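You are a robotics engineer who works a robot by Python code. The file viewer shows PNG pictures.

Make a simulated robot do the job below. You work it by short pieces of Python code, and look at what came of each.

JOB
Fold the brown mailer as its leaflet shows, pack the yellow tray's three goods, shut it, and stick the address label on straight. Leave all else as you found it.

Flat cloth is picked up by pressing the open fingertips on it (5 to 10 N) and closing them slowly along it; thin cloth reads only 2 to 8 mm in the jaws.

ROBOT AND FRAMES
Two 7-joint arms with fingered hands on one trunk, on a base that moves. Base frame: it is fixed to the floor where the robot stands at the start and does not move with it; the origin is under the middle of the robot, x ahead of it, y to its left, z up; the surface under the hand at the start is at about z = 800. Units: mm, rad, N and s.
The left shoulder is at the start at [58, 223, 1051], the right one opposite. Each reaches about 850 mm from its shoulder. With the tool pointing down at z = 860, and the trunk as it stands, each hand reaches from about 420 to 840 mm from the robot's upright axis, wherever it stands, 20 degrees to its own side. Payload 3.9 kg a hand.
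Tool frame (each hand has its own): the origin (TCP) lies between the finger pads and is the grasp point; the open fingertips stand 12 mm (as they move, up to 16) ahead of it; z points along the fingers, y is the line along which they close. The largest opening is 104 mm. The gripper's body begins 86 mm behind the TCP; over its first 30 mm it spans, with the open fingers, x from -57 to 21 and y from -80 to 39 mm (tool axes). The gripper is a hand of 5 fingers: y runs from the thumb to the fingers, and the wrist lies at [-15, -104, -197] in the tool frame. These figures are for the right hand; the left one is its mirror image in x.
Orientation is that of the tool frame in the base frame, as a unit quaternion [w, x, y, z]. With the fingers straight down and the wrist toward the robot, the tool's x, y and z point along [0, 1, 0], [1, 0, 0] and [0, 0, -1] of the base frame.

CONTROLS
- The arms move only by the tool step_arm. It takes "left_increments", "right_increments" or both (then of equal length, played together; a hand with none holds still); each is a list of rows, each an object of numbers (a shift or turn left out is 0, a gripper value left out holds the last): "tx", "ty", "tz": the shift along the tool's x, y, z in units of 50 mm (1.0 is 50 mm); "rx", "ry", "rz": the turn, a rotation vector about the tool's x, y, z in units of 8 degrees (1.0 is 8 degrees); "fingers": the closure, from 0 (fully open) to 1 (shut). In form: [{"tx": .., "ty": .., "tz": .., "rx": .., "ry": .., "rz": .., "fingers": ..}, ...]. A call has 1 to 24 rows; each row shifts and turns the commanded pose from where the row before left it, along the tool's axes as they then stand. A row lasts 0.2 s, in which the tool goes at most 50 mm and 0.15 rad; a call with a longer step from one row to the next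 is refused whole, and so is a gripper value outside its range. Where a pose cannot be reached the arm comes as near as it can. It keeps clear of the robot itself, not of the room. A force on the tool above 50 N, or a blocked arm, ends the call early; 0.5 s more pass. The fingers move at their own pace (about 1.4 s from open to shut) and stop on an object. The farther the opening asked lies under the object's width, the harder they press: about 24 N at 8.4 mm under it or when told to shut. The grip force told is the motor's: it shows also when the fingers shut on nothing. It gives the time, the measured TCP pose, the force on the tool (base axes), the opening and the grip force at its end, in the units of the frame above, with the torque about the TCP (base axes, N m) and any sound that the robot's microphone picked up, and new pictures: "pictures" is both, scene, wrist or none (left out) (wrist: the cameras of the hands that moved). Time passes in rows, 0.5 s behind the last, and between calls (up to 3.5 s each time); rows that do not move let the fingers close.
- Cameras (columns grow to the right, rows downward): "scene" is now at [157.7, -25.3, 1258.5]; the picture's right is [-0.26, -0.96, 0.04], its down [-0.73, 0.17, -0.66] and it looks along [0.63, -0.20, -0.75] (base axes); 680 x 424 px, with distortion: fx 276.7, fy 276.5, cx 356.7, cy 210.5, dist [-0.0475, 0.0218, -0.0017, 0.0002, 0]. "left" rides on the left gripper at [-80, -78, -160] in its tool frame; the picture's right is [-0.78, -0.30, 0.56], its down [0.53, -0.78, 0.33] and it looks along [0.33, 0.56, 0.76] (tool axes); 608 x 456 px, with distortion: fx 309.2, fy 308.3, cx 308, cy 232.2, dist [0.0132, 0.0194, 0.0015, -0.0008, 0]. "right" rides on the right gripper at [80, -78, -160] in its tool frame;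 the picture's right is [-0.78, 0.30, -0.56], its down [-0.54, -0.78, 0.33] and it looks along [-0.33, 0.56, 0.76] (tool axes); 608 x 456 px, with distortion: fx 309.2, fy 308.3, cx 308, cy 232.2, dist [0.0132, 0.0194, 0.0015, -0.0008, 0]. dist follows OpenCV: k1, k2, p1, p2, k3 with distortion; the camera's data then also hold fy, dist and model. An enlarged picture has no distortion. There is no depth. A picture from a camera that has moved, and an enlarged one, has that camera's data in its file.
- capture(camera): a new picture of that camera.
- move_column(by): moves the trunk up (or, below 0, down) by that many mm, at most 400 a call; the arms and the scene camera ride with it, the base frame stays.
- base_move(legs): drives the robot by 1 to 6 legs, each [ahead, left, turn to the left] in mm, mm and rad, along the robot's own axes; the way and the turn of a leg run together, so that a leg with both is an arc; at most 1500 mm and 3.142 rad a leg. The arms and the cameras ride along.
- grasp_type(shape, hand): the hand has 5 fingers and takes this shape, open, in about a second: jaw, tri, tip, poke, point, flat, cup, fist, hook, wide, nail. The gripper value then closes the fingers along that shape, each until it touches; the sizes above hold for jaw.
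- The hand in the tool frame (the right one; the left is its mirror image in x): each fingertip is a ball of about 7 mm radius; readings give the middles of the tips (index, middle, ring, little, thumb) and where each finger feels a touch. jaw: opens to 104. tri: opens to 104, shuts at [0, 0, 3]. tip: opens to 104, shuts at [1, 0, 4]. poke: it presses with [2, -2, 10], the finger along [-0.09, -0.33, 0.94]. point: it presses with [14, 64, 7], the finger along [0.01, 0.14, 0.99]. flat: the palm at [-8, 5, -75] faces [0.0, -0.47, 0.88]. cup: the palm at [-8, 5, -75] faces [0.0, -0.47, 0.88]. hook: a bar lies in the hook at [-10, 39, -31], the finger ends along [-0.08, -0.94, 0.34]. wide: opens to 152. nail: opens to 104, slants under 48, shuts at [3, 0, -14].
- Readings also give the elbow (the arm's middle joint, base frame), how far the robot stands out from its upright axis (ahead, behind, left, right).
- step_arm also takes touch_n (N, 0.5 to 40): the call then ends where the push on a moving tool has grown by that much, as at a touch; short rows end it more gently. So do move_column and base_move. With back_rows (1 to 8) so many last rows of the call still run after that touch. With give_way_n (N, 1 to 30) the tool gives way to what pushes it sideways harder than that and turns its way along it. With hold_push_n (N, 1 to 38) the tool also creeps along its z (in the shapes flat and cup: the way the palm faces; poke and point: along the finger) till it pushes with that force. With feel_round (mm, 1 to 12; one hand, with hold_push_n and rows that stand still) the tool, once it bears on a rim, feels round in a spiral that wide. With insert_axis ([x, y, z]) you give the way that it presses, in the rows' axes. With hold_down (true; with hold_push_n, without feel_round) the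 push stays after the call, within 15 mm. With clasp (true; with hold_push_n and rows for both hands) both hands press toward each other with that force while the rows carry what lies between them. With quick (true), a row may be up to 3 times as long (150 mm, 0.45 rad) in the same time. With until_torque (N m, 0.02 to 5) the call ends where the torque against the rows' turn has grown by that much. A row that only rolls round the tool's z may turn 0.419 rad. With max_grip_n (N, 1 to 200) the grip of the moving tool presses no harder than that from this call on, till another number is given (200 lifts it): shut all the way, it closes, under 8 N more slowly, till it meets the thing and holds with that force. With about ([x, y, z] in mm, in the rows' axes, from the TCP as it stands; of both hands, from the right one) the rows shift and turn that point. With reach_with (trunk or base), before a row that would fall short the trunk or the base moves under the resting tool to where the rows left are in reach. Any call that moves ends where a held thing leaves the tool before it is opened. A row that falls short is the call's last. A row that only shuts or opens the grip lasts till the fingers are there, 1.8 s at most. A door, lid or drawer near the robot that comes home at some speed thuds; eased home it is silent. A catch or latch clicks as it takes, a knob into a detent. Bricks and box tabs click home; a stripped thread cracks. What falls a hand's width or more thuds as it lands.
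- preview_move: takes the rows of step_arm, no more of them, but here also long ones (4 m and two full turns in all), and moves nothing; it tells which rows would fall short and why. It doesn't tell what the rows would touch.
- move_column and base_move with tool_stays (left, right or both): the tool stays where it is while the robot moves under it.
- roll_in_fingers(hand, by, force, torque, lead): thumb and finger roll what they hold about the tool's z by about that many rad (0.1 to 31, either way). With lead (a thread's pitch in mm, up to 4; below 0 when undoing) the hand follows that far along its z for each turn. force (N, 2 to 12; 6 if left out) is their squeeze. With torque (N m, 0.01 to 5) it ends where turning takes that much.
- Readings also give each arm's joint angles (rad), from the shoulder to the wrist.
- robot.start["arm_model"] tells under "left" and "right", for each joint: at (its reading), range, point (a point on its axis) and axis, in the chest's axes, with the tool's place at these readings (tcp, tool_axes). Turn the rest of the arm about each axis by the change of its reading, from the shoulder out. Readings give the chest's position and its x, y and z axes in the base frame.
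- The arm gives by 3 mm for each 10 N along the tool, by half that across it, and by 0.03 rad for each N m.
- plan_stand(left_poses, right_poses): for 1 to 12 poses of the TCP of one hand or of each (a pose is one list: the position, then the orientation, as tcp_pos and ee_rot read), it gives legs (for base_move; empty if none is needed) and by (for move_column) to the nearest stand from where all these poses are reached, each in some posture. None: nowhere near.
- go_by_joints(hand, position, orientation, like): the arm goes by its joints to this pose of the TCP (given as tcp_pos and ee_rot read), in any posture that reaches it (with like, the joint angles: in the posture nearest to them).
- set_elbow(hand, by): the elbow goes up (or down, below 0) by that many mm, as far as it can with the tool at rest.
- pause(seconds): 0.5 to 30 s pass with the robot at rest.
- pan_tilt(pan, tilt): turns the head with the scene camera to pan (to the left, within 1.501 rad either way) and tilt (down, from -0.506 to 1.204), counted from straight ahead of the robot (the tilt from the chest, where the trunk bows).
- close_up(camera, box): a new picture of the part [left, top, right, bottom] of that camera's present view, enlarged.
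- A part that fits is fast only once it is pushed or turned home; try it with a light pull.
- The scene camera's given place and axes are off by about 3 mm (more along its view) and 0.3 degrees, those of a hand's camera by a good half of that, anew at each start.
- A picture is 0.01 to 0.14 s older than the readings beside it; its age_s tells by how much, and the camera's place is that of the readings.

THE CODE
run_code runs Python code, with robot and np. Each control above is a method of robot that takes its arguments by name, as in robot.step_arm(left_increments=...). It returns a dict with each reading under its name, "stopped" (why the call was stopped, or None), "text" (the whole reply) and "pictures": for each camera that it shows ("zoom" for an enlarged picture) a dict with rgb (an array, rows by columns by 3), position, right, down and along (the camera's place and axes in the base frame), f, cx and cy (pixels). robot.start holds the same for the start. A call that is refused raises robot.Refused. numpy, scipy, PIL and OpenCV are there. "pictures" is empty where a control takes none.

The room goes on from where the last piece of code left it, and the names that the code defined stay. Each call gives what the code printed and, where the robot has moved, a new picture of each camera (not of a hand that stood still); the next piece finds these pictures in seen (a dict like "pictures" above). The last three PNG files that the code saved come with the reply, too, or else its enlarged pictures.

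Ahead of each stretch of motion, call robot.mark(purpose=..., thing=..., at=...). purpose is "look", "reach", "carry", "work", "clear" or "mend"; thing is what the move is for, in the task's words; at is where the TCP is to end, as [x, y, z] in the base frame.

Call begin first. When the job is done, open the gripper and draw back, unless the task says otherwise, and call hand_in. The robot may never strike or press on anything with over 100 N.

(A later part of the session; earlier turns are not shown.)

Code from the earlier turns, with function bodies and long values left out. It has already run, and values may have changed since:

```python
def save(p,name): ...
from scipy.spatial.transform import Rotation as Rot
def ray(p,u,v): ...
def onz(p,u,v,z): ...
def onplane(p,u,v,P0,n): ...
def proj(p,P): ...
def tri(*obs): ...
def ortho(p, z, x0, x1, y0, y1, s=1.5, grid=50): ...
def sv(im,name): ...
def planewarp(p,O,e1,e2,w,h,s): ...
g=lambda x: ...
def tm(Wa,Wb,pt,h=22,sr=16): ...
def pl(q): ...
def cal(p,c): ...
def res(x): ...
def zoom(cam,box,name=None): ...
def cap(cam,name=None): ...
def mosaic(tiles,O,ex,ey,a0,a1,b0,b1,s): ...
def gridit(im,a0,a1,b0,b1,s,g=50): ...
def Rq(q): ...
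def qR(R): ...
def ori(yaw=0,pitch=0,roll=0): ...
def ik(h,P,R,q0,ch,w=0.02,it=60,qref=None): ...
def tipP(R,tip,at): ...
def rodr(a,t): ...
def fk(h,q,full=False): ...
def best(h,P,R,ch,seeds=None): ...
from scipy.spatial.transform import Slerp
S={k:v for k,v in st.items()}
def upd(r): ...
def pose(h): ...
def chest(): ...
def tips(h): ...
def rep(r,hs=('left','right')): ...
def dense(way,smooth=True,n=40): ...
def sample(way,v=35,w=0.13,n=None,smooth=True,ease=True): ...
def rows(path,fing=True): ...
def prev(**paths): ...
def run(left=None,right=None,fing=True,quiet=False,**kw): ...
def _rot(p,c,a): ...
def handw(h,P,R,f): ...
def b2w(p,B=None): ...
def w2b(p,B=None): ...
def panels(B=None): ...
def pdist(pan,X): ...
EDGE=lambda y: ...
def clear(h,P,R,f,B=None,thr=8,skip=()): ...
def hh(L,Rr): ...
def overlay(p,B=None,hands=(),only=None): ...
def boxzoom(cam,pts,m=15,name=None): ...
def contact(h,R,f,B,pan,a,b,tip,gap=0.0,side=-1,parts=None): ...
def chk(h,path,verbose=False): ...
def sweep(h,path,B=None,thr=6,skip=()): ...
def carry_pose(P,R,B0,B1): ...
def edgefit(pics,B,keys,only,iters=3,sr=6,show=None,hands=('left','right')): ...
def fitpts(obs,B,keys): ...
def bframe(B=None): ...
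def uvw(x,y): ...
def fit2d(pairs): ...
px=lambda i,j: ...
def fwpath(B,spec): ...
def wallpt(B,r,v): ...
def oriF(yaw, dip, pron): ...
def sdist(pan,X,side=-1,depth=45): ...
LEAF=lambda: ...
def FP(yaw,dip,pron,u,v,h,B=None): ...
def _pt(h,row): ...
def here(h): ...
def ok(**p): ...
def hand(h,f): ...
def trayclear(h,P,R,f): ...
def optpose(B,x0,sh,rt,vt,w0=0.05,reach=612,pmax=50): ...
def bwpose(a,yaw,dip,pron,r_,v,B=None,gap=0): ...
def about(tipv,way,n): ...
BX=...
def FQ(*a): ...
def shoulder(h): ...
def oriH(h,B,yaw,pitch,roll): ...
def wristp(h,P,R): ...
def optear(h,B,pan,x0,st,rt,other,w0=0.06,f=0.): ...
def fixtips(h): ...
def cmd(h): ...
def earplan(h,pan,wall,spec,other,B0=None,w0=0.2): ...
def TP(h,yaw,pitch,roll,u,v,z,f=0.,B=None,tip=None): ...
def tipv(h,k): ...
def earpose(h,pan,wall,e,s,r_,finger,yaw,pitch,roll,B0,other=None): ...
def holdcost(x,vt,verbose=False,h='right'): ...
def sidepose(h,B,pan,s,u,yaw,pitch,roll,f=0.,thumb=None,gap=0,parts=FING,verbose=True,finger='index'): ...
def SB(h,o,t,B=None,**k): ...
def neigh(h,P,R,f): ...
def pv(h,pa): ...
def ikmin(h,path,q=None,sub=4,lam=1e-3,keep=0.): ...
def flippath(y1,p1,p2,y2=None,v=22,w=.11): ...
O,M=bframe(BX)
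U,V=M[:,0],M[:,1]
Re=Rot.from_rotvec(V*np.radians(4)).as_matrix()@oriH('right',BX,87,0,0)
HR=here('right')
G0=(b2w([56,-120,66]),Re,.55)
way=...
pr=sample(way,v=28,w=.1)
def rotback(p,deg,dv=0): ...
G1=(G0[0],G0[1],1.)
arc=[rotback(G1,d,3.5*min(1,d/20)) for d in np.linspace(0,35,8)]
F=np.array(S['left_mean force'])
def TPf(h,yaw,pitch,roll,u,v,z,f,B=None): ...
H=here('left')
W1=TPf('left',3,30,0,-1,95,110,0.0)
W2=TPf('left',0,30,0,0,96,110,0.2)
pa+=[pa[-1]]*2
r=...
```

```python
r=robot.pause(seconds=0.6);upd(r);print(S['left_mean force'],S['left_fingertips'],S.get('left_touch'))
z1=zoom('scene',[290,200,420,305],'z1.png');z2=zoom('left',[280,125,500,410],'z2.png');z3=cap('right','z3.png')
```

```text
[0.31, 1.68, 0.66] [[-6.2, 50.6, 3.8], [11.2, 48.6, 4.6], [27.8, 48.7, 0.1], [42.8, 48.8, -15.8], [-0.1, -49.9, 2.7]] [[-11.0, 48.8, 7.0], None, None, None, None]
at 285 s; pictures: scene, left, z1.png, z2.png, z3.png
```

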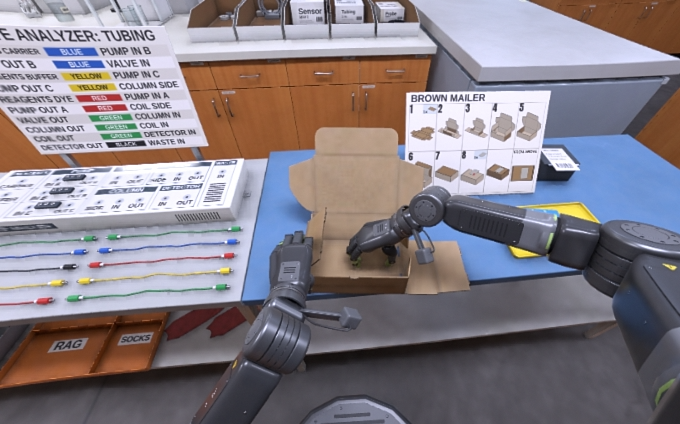

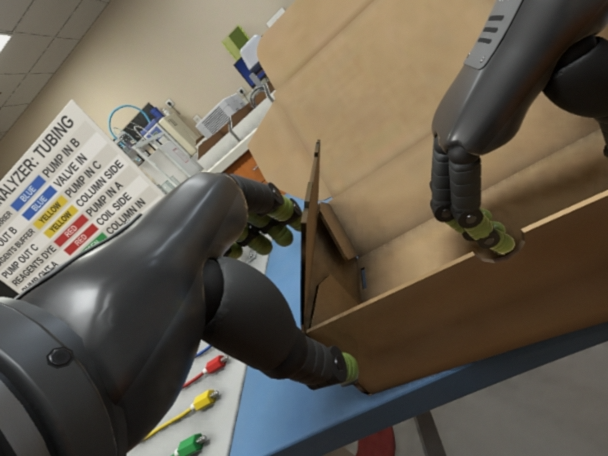

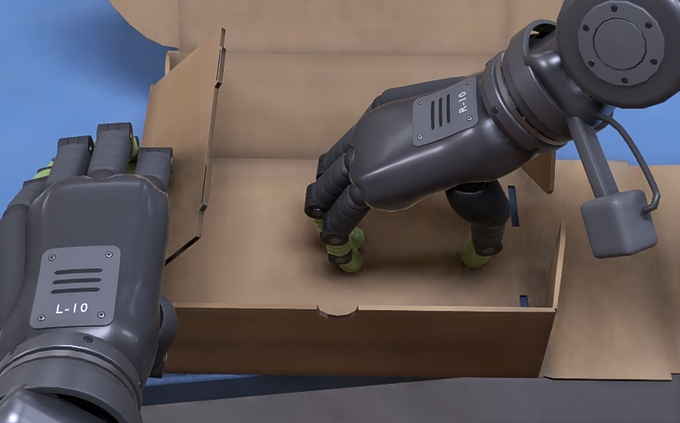

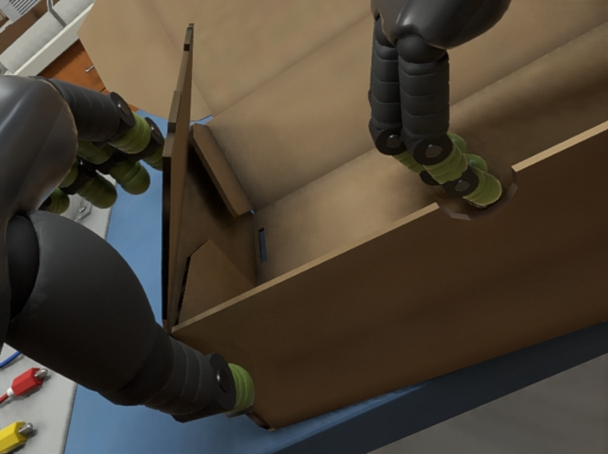

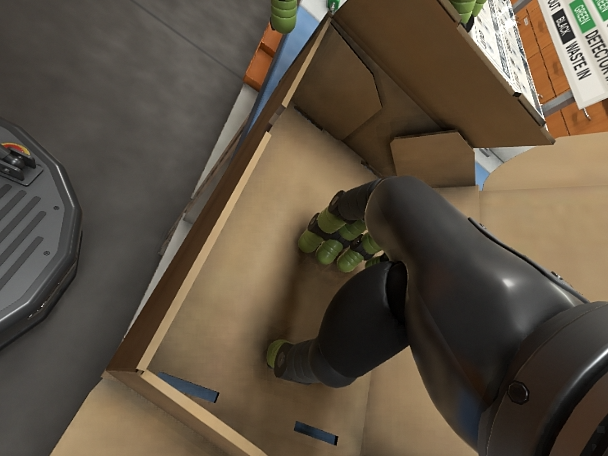

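```python
obs=[(z1,'il',71,-71,0,223,29),(z1,'il',71,71,0,200,236),(z2,'il',71,-71,0,191,24),(z2,'il',71,71,0,167,160),(z3,'il',71,-71,0,552,141),(z1,'ol',73.5,-78,0,150,86),
(z1,'front',72.5,115.5,0,555,309),(z1,'front',0,115.5,-1.3,539,377),(z1,'orr',73.5,-78,1.5,670,379),(z2,'front',0,-115.5,-1.3,272,430),(z2,'front',72.5,-115.5,0,172,329),(z3,'front',72.5,115.5,0,141,369),(z3,'front',0,115.5,-1.3,106,373),
(z1,'back',73,115.5,0,166,51),(z3,'back',73,115.5,0,473,149),(z3,'ebl',71.5,55,0,394,140),(z3,'floor',56,-111.7,1.5,336,440.5),(z3,'floor',24,-111.7,1.5,294,426),(z3,'floor',-24,-111.7,1.5,216.5,397),(z1,'floor',56,-111.7,1.5,511.5,186),(z1,'floor',24,-111.7,1.5,515.5,226)]
B1=dict(BX,th=-3.5,front=89,efl=90,ol=90,ebl=100)
B4=fitpts(obs,B1,['x','y','th','ol','sl','il','front','back','ebl'])
sv(overlay(z1,B4),'z1o.png');sv(overlay(z3,B4),'z3o.png')
print([w2b(t,B4).round(1) for t in tips('left')])
```

```text
{'x': np.float64(459.2), 'y': np.float64(62.9), 'th': np.float64(-2.3), 'ol': np.float64(92.9), 'sl': np.float64(30.6), 'il': np.float64(6.6), 'front': np.float64(92.3), 'back': np.float64(35.1), 'ebl': np.float64(105.4)} res mm [ -0.9   1.3   1.4   3.3  -0.6   1.3   1.6   0.2   3.1  -1.3  -0.1   2.3  -0.4  -1.3  -1.   -0.3  -0.3  -2.7   1.2   6.1  -1.2   5.3   2.9   0.7   1.9  -1.7
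  -1.9   2.   -2.1  48.9 -37.4  -7.    4.1  -3.4   3.6  -3.2   4.3  -1.   -4.1  -1.4  -3.   -0.5]
[array([ -9.1,  94.8, 110.6]), array([-11.3, 112.1, 108.8]), array([-14.3, 128.6, 112.7]), array([-23. , 143.2, 126.4]), array([-96.5,  96.4,  60.6])]
at 285 s; pictures: z1o.png, z3o.png
```

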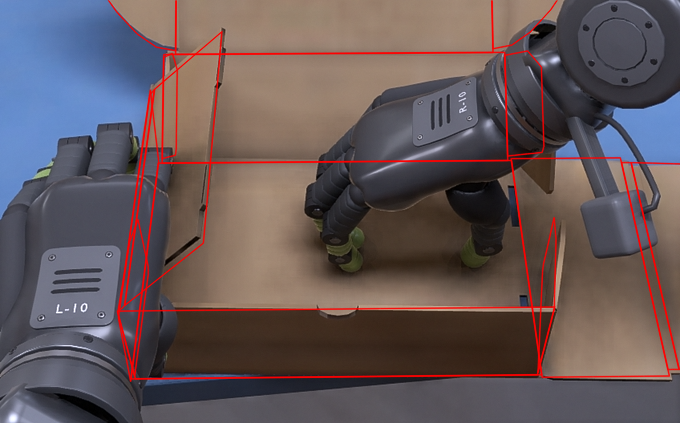

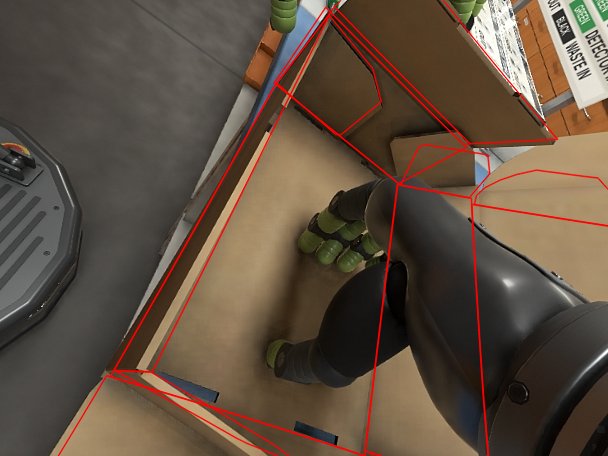

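```python
obs=[o for o in obs if not(o[0] is z3 and o[1] in('back','ebl'))]+[(z3,'ebl',71.5,55,0,456,131),(z3,'ebl',47,68,0,473,149),(z3,'ebl',71.5,6.5,0,393,139),(z3,'back',73,115.5,0,478,187)]
B4=fitpts(obs,B1,['x','y','th','ol','sl','il','front','back','ebl'])
sv(overlay(z1,B4),'z1o.png');sv(overlay(z3,B4),'z3o.png')
print([w2b(t,B4).round(1) for t in tips('left')])
```

```text
{'x': np.float64(462.9), 'y': np.float64(62.1), 'th': np.float64(-3.3), 'ol': np.float64(90.8), 'sl': np.float64(361.0), 'il': np.float64(-317.8), 'front': np.float64(90.1), 'back': np.float64(-0.6), 'ebl': np.float64(103.5)} res mm [ -0.8  -0.9  -1.1   0.1   0.6   1.8   0.9   0.7   3.    2.7   0.   -2.3  -1.1  -0.4  -2.1  -1.9  -1.2  -2.9  -0.    0.5  -1.6   3.    2.3  -0.5   4.2  -2.1
   8.4  16.6   5.1  -0.9   4.7  -1.5   5.8  -0.3  -2.7  -2.8  -2.2  -2.  -25.3  -4.8 -69.5 -17.5  56.5  19.1 -37.9  42.8]
[array([-14.7,  95.2, 110.6]), array([-17.2, 112.4, 108.8]), array([-20.5, 128.9, 112.7]), array([-29.4, 143.3, 126.4]), array([-102.1,   95.2,   60.6])]
at 285 s; pictures: z1o.png, z3o.png
```

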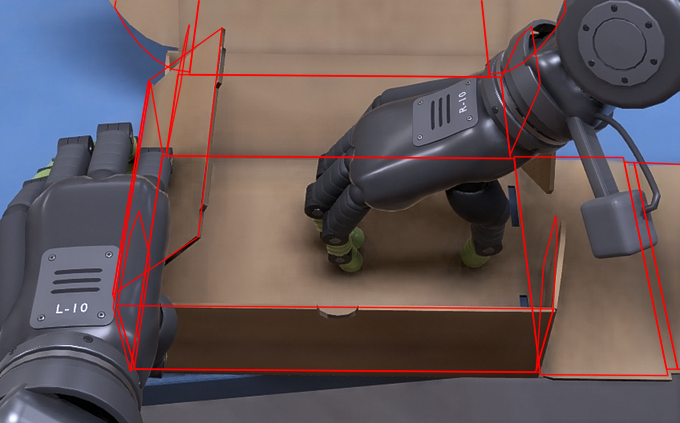

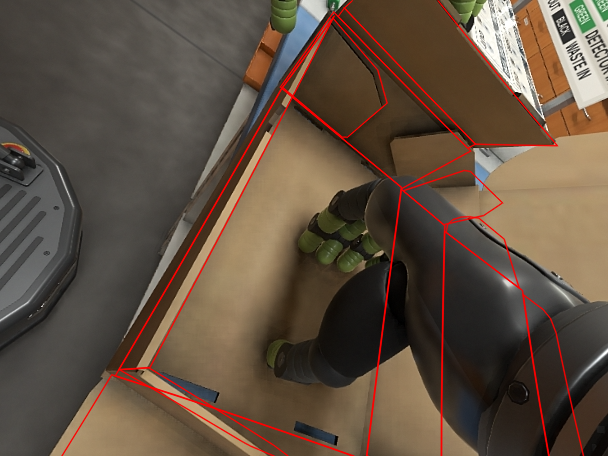

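```python
obs=[(o[0],o[1],o[2],-abs(o[3]),*o[4:]) if o[1]=='ebl' else o for o in obs]
B1.update(sl=22,il=15)
B4=fitpts(obs,B1,['x','y','th','ol','sl','front','back','ebl'])
sv(overlay(z1,B4),'z1o.png');sv(overlay(z3,B4),'z3o.png')
print([w2b(t,B4).round(1) for t in tips('left')])
```

```text
{'x': np.float64(460.1), 'y': np.float64(60.2), 'th': np.float64(-3.8), 'ol': np.float64(88.8), 'sl': np.float64(28.3), 'front': np.float64(92.6), 'back': np.float64(58.0), 'ebl': np.float64(99.6)} res mm [ 0.1  0.1 -1.3  1.5  0.9  1.   0.2  1.2  3.2  1.6  0.  -1.   0.5  0.1 -0.2  1.5  1.1  1.1  1.4  1.8 -0.2  1.3  0.9  1.  -0.6 -1.7  0.   1.1  1.8  1.2  1.1
  0.2  1.7  0.7  0.2  0.2  0.5  1.1  1.1 -0.8  2.6  0.3 -0.2  0.5  3.  -3.2]
[array([-12.8,  97.2, 110.6]), array([-15.4, 114.4, 108.8]), array([-18.9, 130.8, 112.7]), array([-27.9, 145.2, 126.4]), array([-100.2,   96.5,   60.6])]
at 285 s; pictures: z1o.png, z3o.png
```

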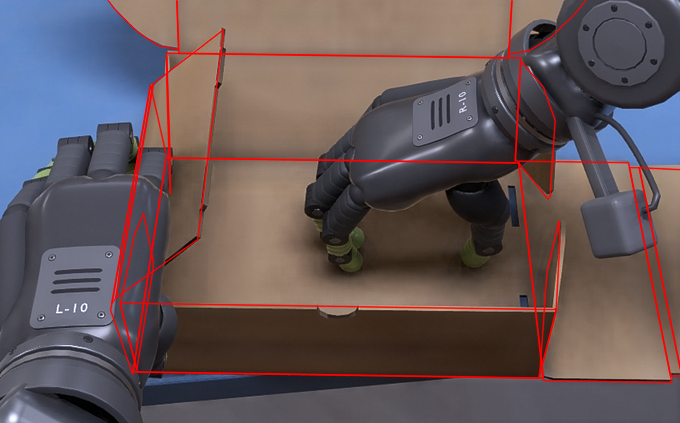

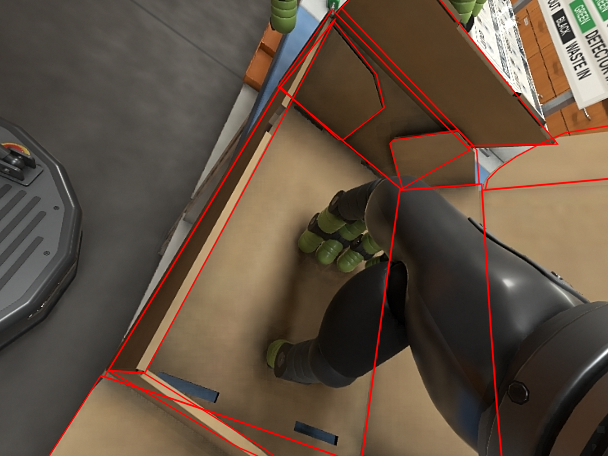

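```python
BX.update(B4);BX.update(front=90,ol=90,efl=90,ebl=95);BW=dict(BX)
O,M=bframe(BX);U,V=M[:,0],M[:,1]
H=here('left')
W=[sidepose('left',SB('left',90,t,BW),'il',s,u,y,p,0,f=.2) for t,s,u,y,p in[(50,46,-12,-2,30),(60,52,-11,0,29),(69,54,-10,2,28)]]
W.append((W[-1][0]+V*3+[0,0,-1.2],W[-1][1],.2))
pa=sample([H]+W,v=7,w=.05);pa+=[pa[-1]]*2;print(len(pa))
if ok(left=pa):
    robot.mark(purpose='work',thing='left inner wall of the brown mailer',at=W[-1][0].round().tolist())
    r=run(left=pa,touch_n=9);print(S['left_fingertips'],[w2b(t).round(1) for t in tips('left')])
    z3=cap('right','z3.png');z=zoom('scene',[290,200,420,305],'z0.png')
```

```text
[90, 30, 20] index idx [-12.   84.7 115.8] thumb [-97.7  87.7  67.6] {'il': (0.0, 'index')}
[90, 36, 24] index idx [-11.   73.2 112.7] thumb [-97.4  79.2  66. ] {'il': (0.0, 'index')}
[90, 41, 28] index idx [-10.   66.2 106.2] thumb [-96.9  75.2  61. ] {'il': (0.0, 'index')}
9
t 287.6 stopped: None
left [410.8 139.3 886.5] F [-1.1, 0.4, 2.5] M [-0.06, -0.14, 0.07] w 84.4 q [0.04, 0.22, -0.68, 2.28, -0.47, -1.2, 0.63]
right [452.1  17.2 813.2] F [0.8, -2.4, 22.3] M [-0.5, 0.1, 0.09] w 57.1 q [1.17, 0.65, -1.51, 1.59, 1.63, -0.82, -0.7]
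  | left_mean force: [-1.14, 1.79, 3.13]
  | left_touch: [[-8.4, 47.9, 8.9], -, -, -, -]
  | right_mean force: [1.39, -2.19, 22.04]
  | right_still pressing with: 22
  | right_touch: [[10.0, 36.4, 11.5], -, -, -, [1.1, -44.8, 10.8]]
  | left joints allow a turn about the tool's z of: [5.585, -0.349]
[[-7.5, 48.8, 4.6], [11.2, 48.6, 4.6], [27.8, 48.7, 0.1], [42.8, 48.8, -15.8], [-0.1, -49.9, 2.7]] [array([ -9.6,  66.7, 105.2]), array([ -9.2,  85.4, 105. ]), array([-10.7, 102.1, 108.9]), array([-17.6, 117.4, 122.9]), array([-97.1,  76.9,  59.9])]
at 288 s; pictures: scene, left, z3.png, z0.png
```

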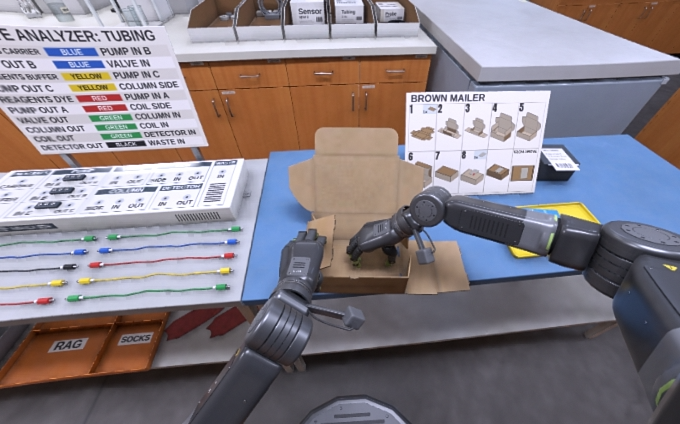

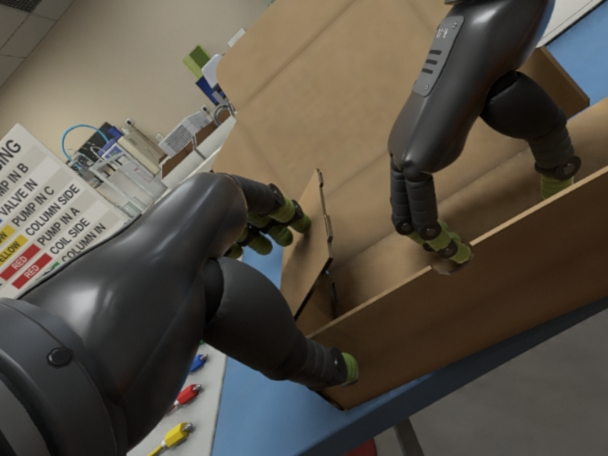

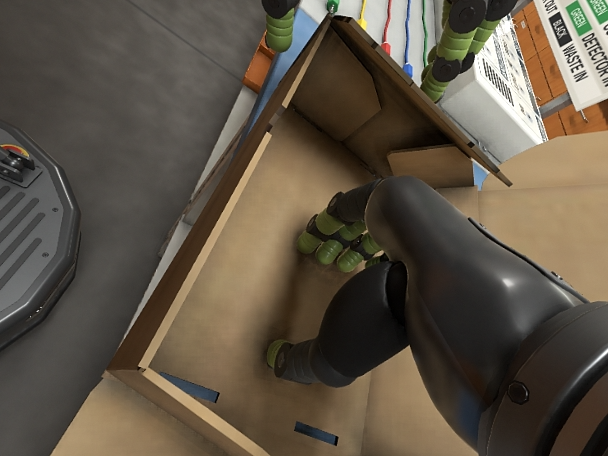

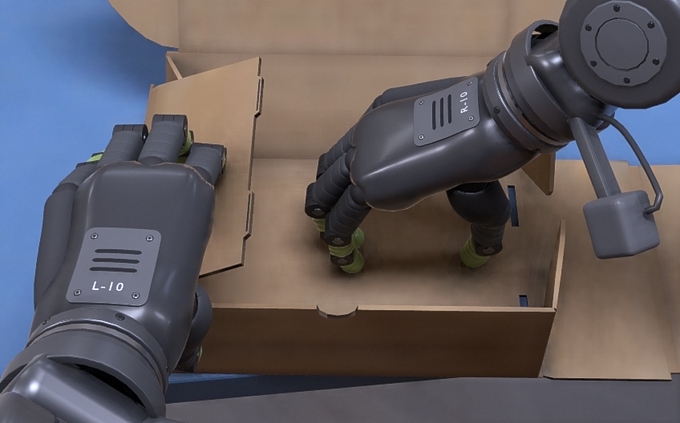

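```python
BX.update(SB('left',90,66,BX));BX['back']=57.5
Re=Rot.from_rotvec(V*np.radians(4)).as_matrix()@oriH('right',BX,88,0,0)
HR=here('right');print(w2b(HR[0]))
G0=(b2w([55,-120,66]),Re,.55)
p0=w2b(HR[0])
way=[HR,(b2w(p0+[5,-3,49]),HR[1],.45),(b2w([18,-72,100]),Slerp([0,1],Rot.from_matrix([HR[1],Re]))(.5).as_matrix(),.5),(b2w([44,-112,104]),Re,.55),(b2w([53,-120,86]),Re,.55),G0]
pr=sample(way,v=28,w=.1);print(len(pr));sweep('right',pr[2:],BX,thr=12);print(min(hh(here('left'),p) for p in pr))
if ok(right=pr):
    robot.mark(purpose='reach',thing='right rear ear of the brown mailer',at=G0[0].round().tolist())
    r=run(right=pr)
    z=zoom('scene',[280,200,440,315],'z0.png');sv(overlay(z,BX),'z0o.png');z3=cap('right');sv(overlay(z3,BX),'z3o.png')
```

```text
[ -6.7 -44.    1. ]
10
right near {'back': (11.2, 'little', 7), 'lid': (11.2, 'little', 7)}
(55, 'index', 'middle')
t 290.8 stopped: None
left [412.1 138.9 885.2] F [-0.9, 0.2, 3.6] M [-0.04, -0.17, 0.01] w 84.5 q [0.04, 0.23, -0.69, 2.28, -0.47, -1.2, 0.64]
right [506.6 -64.3 865.1] F [0.6, 0.3, -0.7] M [-0.03, 0.0, -0.01] w 47.1 q [1.24, 0.69, -1.38, 1.36, 1.87, -1.1, -0.96]
  | left_touch: [[-8.0, 47.1, 8.2], -, -, -, -]
  | right joints allow a turn about the tool's z of: [3.665, -2.094]
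at 291 s; pictures: scene, right, z0.png, z0o.png, z3o.png
```

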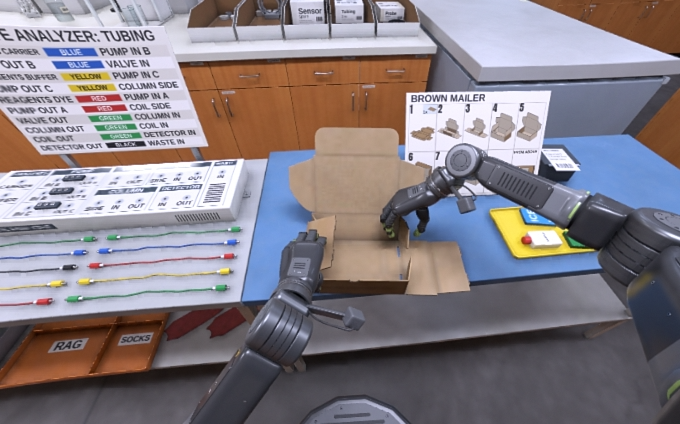

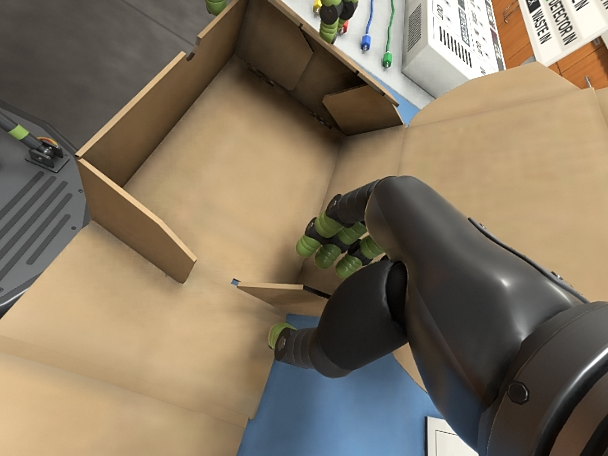

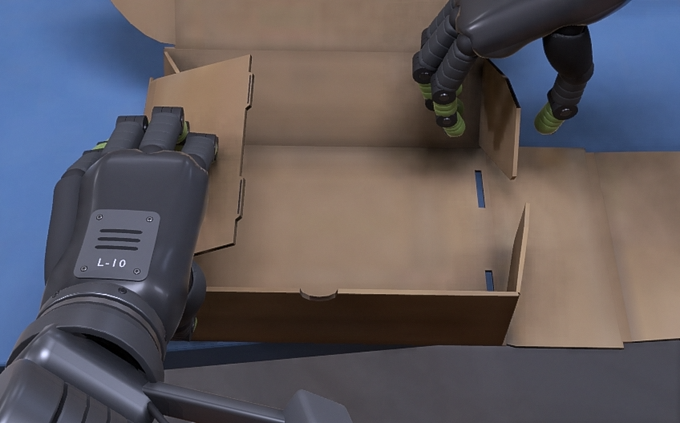

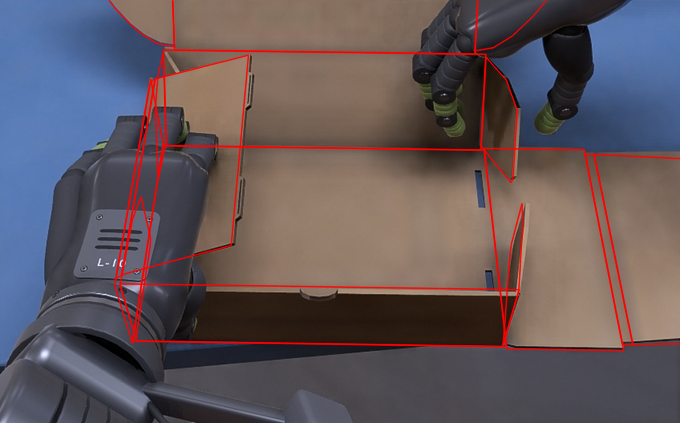

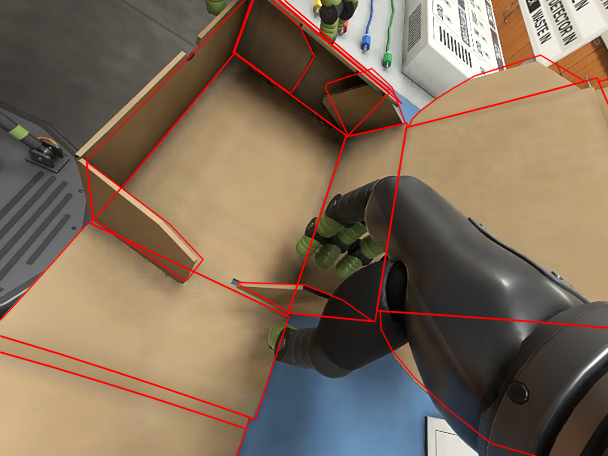

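```python
G1=(G0[0],G0[1],1.)
robot.mark(purpose='work',thing='back wall of the brown mailer',at=rotback(G1,33,3.5)[0].round().tolist())
r=run(right=[here('right'),G1],max_grip_n=16);print(S['right_fingertips'])
arc=[rotback(G1,d,3.5*min(1,d/20)) for d in np.linspace(0,31,8)]
if S['right_grip_width']<8 and ok(right=arc):
    r=run(right=arc+[arc[-1]]*2,touch_n=12);print(w2b(pose('right')[0]))
    z=zoom('scene',[280,120,440,315],'z0.png');z3=cap('right');sv(overlay(z3,dict(BX,back=88.5,ebr=89)),'z3o.png')
```

```text
t 292.9 stopped: None
left [412.3 138.9 884.8] F [0.4, -0.2, 3.5] M [-0.06, -0.13, -0.01] w 84.5 q [0.04, 0.23, -0.69, 2.28, -0.47, -1.2, 0.64]
right [506.8 -62.9 865.5] F [-0.8, 1.2, 1.1] M [0.01, -0.04, 0.11] w 1.3 q [1.24, 0.69, -1.38, 1.36, 1.87, -1.1, -0.96]
  | left_touch: [[-8.4, 47.2, 7.5], -, -, -, -]
  | right_touch: [[5.2, -2.9, 4.0], [-11.3, -0.7, 2.8], [-28.2, 0.8, 1.6], [-42.8, 2.4, -7.5], [1.1, -5.0, 2.0]]
  | right joints allow a turn about the tool's z of: [3.665, -2.094]
[[6.3, 2.0, 3.6], [-11.4, 4.8, 3.0], [-27.2, 6.1, 0.5], [-43.5, 3.4, -12.3], [-0.5, -10.1, 3.4]]
t 295.1 stopped: None
left [413.4 139.8 885.2] F [0.9, 0.0, 2.1] M [0.0, -0.08, 0.03] w 84.5 q [0.04, 0.22, -0.68, 2.28, -0.47, -1.2, 0.63]
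right [476.5 -59.1 847.3] F [-0.4, 0.9, 0.7] M [-0.03, 0.01, 0.03] w 0.2 q [1.11, 0.93, -1.48, 1.91, 1.12, -0.59, -0.59]
  | left_mean force: [0.4, 0.09, 2.08]
  | left_touch: [[-7.9, 46.9, 7.6], -, -, -, -]
  | right_mean force: [-0.03, -0.27, 1.75]
  | right_touch: [[7.8, -3.3, 4.4], [-11.1, -2.1, 2.1], [-27.8, -1.7, 1.1], -, [0.9, -5.1, 3.1]]
  | right joints allow a turn about the tool's z of: [2.967, -3.665]
[  24.2 -118.    46.8]
at 295 s; pictures: scene, right, z0.png, z3o.png
```

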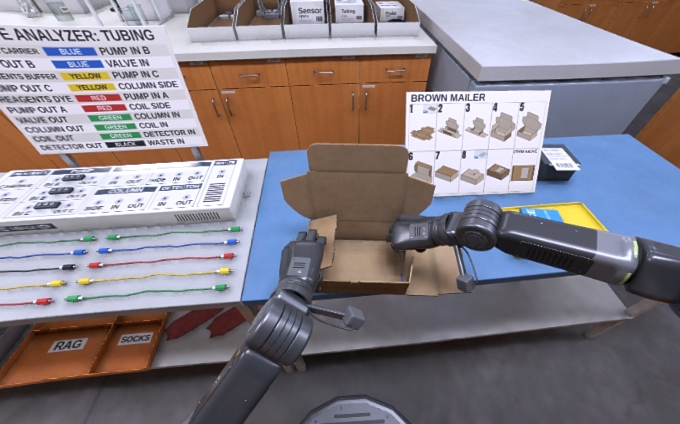

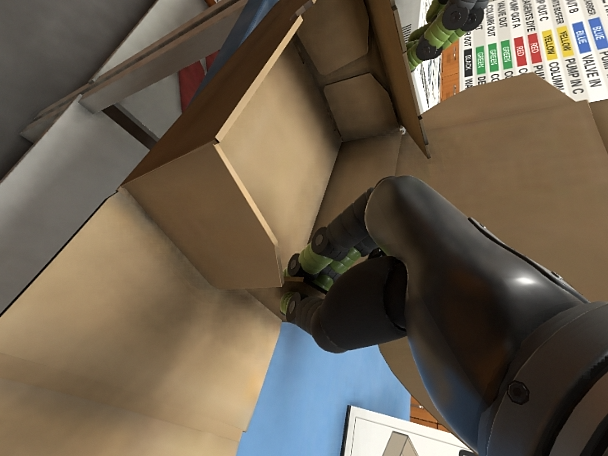

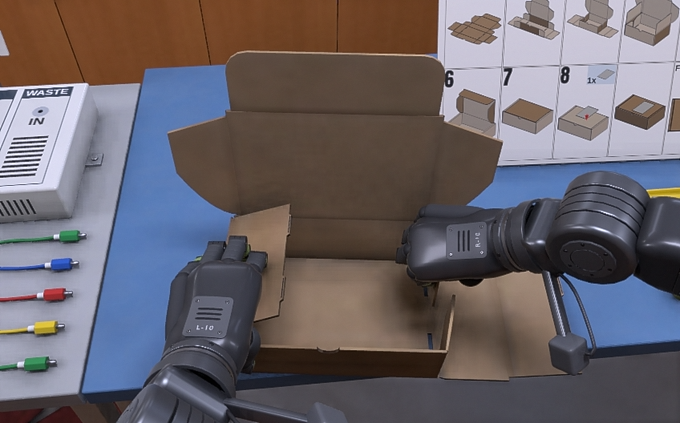

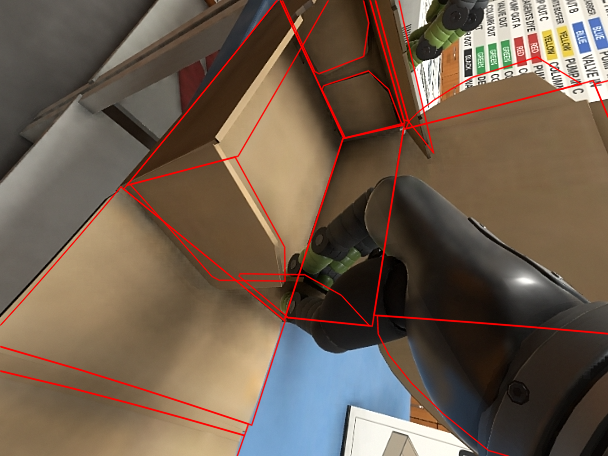

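```python
H=here('right')
E=rotback(H,1.5);E=(E[0]+[0,0,-6],E[1],1.)
r=run(right=sample([H,E],n=5,ease=False)+[E]*2,touch_n=9);print(w2b(pose('right')[0]))
z1=zoom('scene',[285,200,425,310],'z1.png');z3=zoom('right',[230,0,450,165],'z3.png')
```

```text
t 296.9 stopped: None
left [412.9 140.1 885.3] F [1.1, -0.9, 0.9] M [-0.03, -0.05, 0.04] w 84.4 q [0.04, 0.22, -0.68, 2.28, -0.47, -1.2, 0.63]
right [475.2 -56.7 841.8] F [-2.5, 1.1, 4.8] M [-0.06, -0.06, 0.05] w 0.2 q [1.09, 0.93, -1.47, 1.91, 1.06, -0.57, -0.56]
  | left_mean force: [0.65, 0.15, 1.98]
  | left_touch: [[-7.9, 46.2, 8.4], -, -, -, -]
  | right_mean force: [-2.51, 1.09, 4.73]
  | right_touch: [[2.3, -2.3, 4.0], [-7.8, -0.1, 2.5], [-26.9, -0.8, 0.4], [-41.7, -1.3, -9.5], [-2.2, -4.5, 2.5]]
  | right joints allow a turn about the tool's z of: [2.793, -3.84]
[  22.8 -115.6   41.3]
at 297 s; pictures: scene, right, z1.png, z3.png
```

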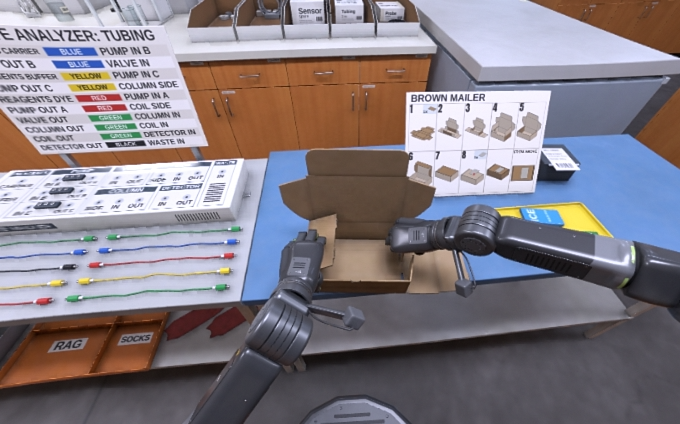

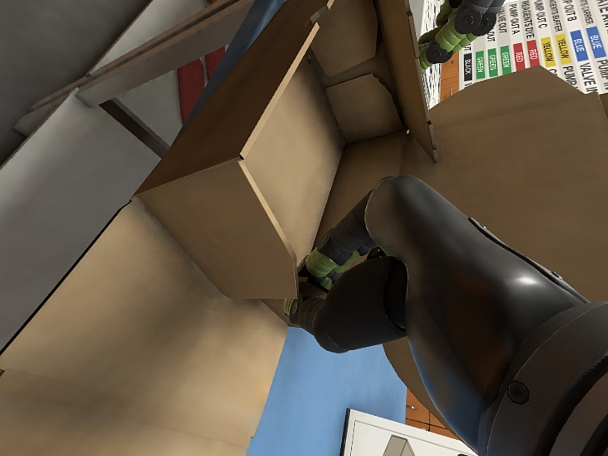

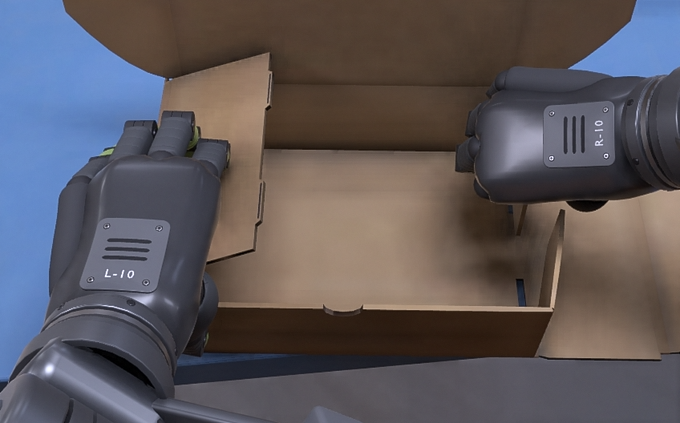

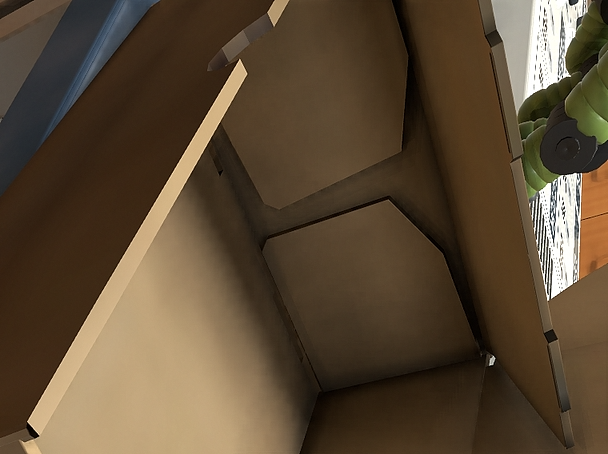

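```python
z0=zoom('scene',[270,140,450,300],'z0.png');zr=cap('right')
Bt=dict(BX,back=92,ebr=89,front=82,ebl=90)
sv(overlay(z0,Bt),'z0o.png');sv(overlay(z3,Bt),'z3o.png')
```

```text
at 297 s; pictures: z0.png, z0o.png, z3o.png
```

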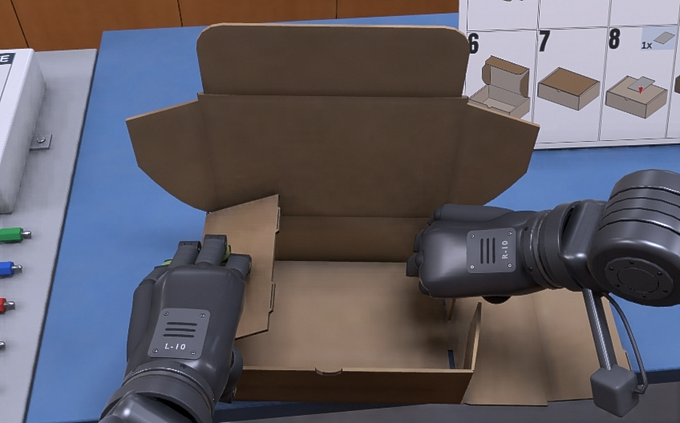

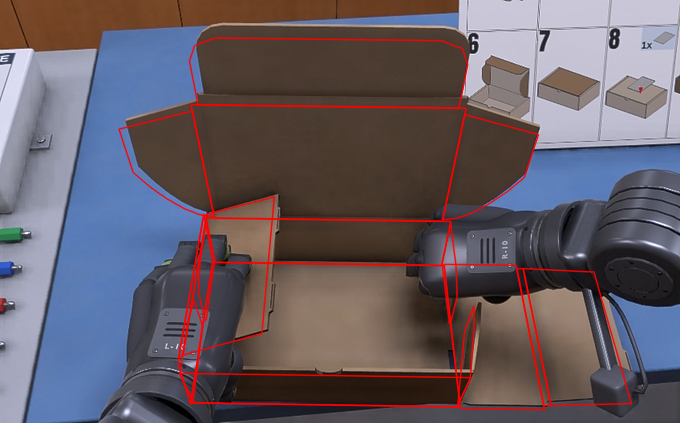

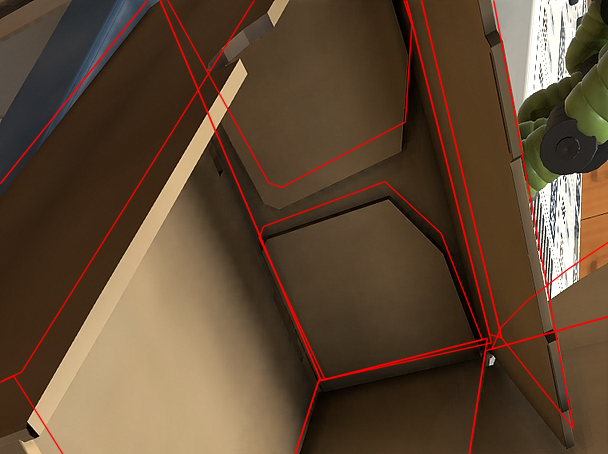

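```python
obs=[(z0,'lid',150,107.5,0,198,95),(z0,'lid',150,-107.5,0,467,97),(z0,'dl',63,-121,0,126,119),(z0,'dr',63,121,0,539,126),(z0,'il',71,-71,0,277,195),(z0,'il',71,71,0,268,329),(z0,'front',72.5,115.5,0,474,371),(z0,'front',0,115.5,-1.3,461,403),(z0,'orr',73.5,-78,1.5,547,405),
(z3,'back',0,115.5,1.3,319,392),(z3,'back',73,115.5,1.3,483,357),(z3,'ebl',71.5,-55,1.3,390,198),(z3,'ebl',47,-68,1.3,445,254),(z3,'efl',71.5,55,1.3,402,152),(z3,'efl',71.5,6.5,1.3,277,208),(z3,'il',71,-71,0,567,444),(z3,'front',72.5,115.5,0,31,429),(z1,'back',73,115.5,0,166,77),(z1,'il',71,-71,0,269,53),(z1,'il',71,71,0,255,251),(z1,'front',72.5,115.5,0,551,309),(z1,'orr',73.5,-78,1.5,660,359)]
B5=fitpts(obs,Bt,['x','y','th','ol','sl','front','back','lid'])
sv(overlay(z0,B5),'z0o.png');sv(overlay(z3,B5),'z3o.png')
print([w2b(t,B5).round(1) for t in tips('left')])
```

```text
{'x': np.float64(463.9), 'y': np.float64(56.7), 'th': np.float64(-3.9), 'ol': np.float64(89.6), 'sl': np.float64(41.7), 'front': np.float64(83.8), 'back': np.float64(90.6), 'lid': np.float64(1.0)} res mm [-0.9 -0.8  1.   0.5 -0.6  0.3  0.7 -0.7  1.3 -0.2 -1.   0.9 -0.7 -0.7 -0.9  0.7  0.2 -0.3 -0.1 -0.5  2.2 -1.6  0.6  1.1  0.5 -0.1  0.  -1.2  0.3 -0.3  0.1
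  0.7  1.3 -0.4  2.6  1.4  0.5 -0.1 -1.3 -0.6  1.  -0.6  0.3 -0.6]
[array([-12.8,  72.5, 104.1]), array([-11.2,  89.5, 103.6]), array([-12.7, 106.2, 107.6]), array([-19.6, 121.4, 121.6]), array([-99.3,  80.9,  59. ])]
at 297 s; pictures: z0o.png, z3o.png
```

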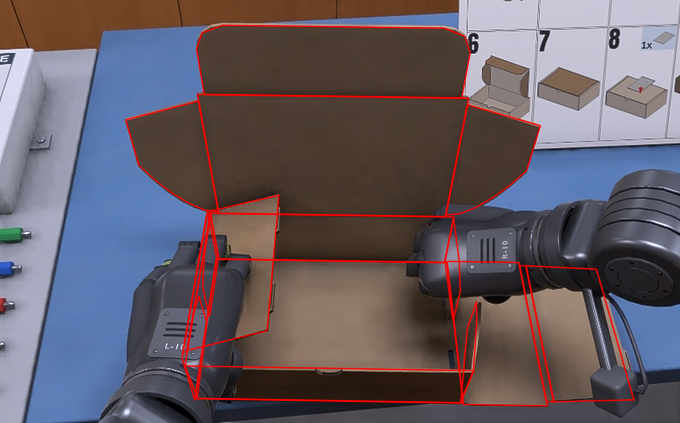

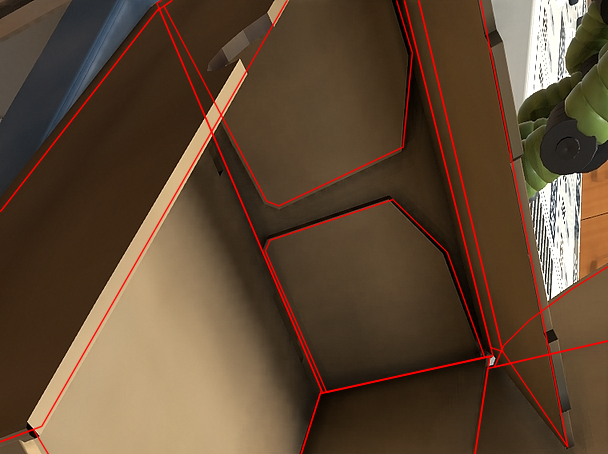

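```python
BX.update(B5);BX.update(ol=90,ebl=90,efl=90);BW=dict(BX,front=86)
O,M=bframe(BX);U,V=M[:,0],M[:,1]
H=here('left')
Cq=[sidepose('left',SB('left',90,t,BW),'il',s,u,y,p,0,f=f) for (t,s,u,y,p,f) in [(84,51,-13,20,23,.15),(100,54,-14,40,13,.1),(115,56,-16,60,5,.08),(130,57,-17,79,-2,.15),(145,56,-17,88,-4,.33)]]
pa=sample([H]+Cq,v=14,w=.1);print(len(pa));chk('left',pa);ok(left=pa);sweep('left',pa,SB('left',90,145,BW),thr=12,skip=('il','sl'));print(min(hh(p,here('right')) for p in pa))
```

```text
[90, 50, 34] index idx [-13.   63.1  91.9] thumb [-100.8  101.4   52.5] {'il': (0.0, 'index')}
[90, 60, 40] middle idx [-14.   57.2  79.4] thumb [-91.4 130.   56. ] {'il': (0.0, 'middle')}
[90, 69, 46] middle idx [-16.   55.9  64.5] thumb [-66.  154.5  55.8] {'il': (0.0, 'middle')}
[90, 78, 52] middle idx [-17.   61.   47.6] thumb [-30.8 163.5  52.2] {'il': (0.0, 'middle')}
[90, 87, 58] middle idx [-17.   71.9  34.2] thumb [-13.9 156.5  41.1] {'il': (0.0, 'middle')}
19
left margin (np.float64(0.23), 2, [0.09, 0.33, -0.66, 2.28, -0.25, -1.16, 0.57]) bad [] end [0.92, 0.56, -1.01, 1.55, 1.43, -1.3, -0.84]
left near {'front': (6.0, 'thumb', 7), 'efl': (6.2, 'thumb', 7), 'ol': (7.1, 'thumb', 8)}
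(112, 'middle', 'middle')
at 297 s; pictures: scene
```

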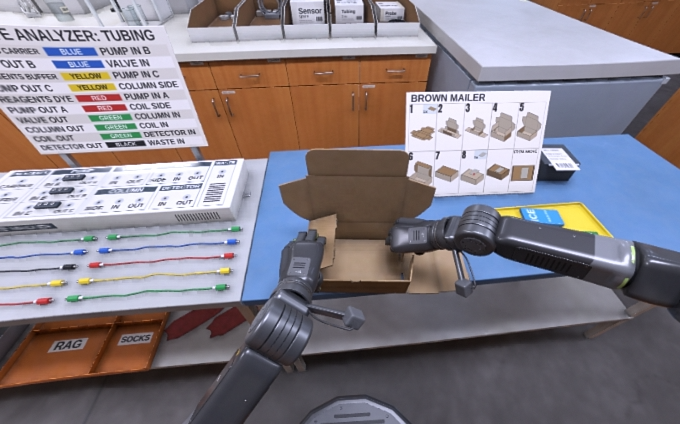

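```python
Cq=[sidepose('left',SB('left',90,t,BW),'il',s,u,y,p,0,f=f,verbose=False) for (t,s,u,y,p,f) in [(84,51,-15,20,23,.12),(100,54,-18,40,13,.05),(115,56,-18,60,5,.05),(130,57,-17,79,-2,.15),(145,56,-17,88,-4,.33)]]
pa=sample([H]+Cq,v=14,w=.1);sweep('left',pa,SB('left',90,145,BW),thr=12,skip=('il','sl'))
if ok(left=pa):
    robot.mark(purpose='work',thing='left inner wall of the brown mailer',at=Cq[-1][0].round().tolist())
    r=run(left=pa+[pa[-1]]*2,touch_n=12);print(S['left_fingertips'],[w2b(t).round(1) for t in tips('left')])
    B1=SB('left',90,145,BW)
    z3=zoom('right',[230,0,450,165],'z3.png');z=zoom('scene',[285,200,425,310],'z0.png');sv(overlay(z,B1),'z0o.png')
```

```text
left near {'front': (11.6, 'thumb', 7), 'efl': (11.8, 'thumb', 7)}
t 301.9 stopped: None
left [460.3 171.6 840.6] F [0.0, -0.2, 0.9] M [-0.06, -0.01, -0.03] w 80.0 q [0.86, 0.52, -0.9, 1.56, 1.36, -1.37, -0.85]
right [476.3 -55.9 842.3] F [-1.5, 1.3, 6.1] M [-0.06, -0.03, 0.05] w 0.2 q [1.09, 0.93, -1.47, 1.91, 1.06, -0.58, -0.57]
  | left_mean force: [-0.22, -1.13, 1.78]
  | left_touch: [[-5.5, 44.4, 9.3], [10.9, 44.1, 8.8], -, -, -]
  | right_mean force: [-0.99, 1.03, 5.95]
  | right_touch: [[5.7, -2.7, 3.7], [-9.7, -1.7, 3.4], [-27.9, -1.6, 1.4], [-40.8, -0.4, -10.0], [-0.3, -5.0, 3.0]]
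  | left joints allow a turn about the tool's z of: [2.443, -2.443]
[[-5.9, 47.9, 3.6], [11.5, 47.9, 4.0], [28.1, 44.6, -0.1], [42.0, 45.9, -13.9], [0.1, -41.3, 3.9]] [array([-15.6,  66.7,  33.2]), array([ 1.8, 67.3, 32.7]), array([18.3, 70.9, 37. ]), array([32.3, 69.2, 50.7]), array([-12.8, 155.8,  39.1])]
at 302 s; pictures: scene, left, z3.png, z0.png, z0o.png
```

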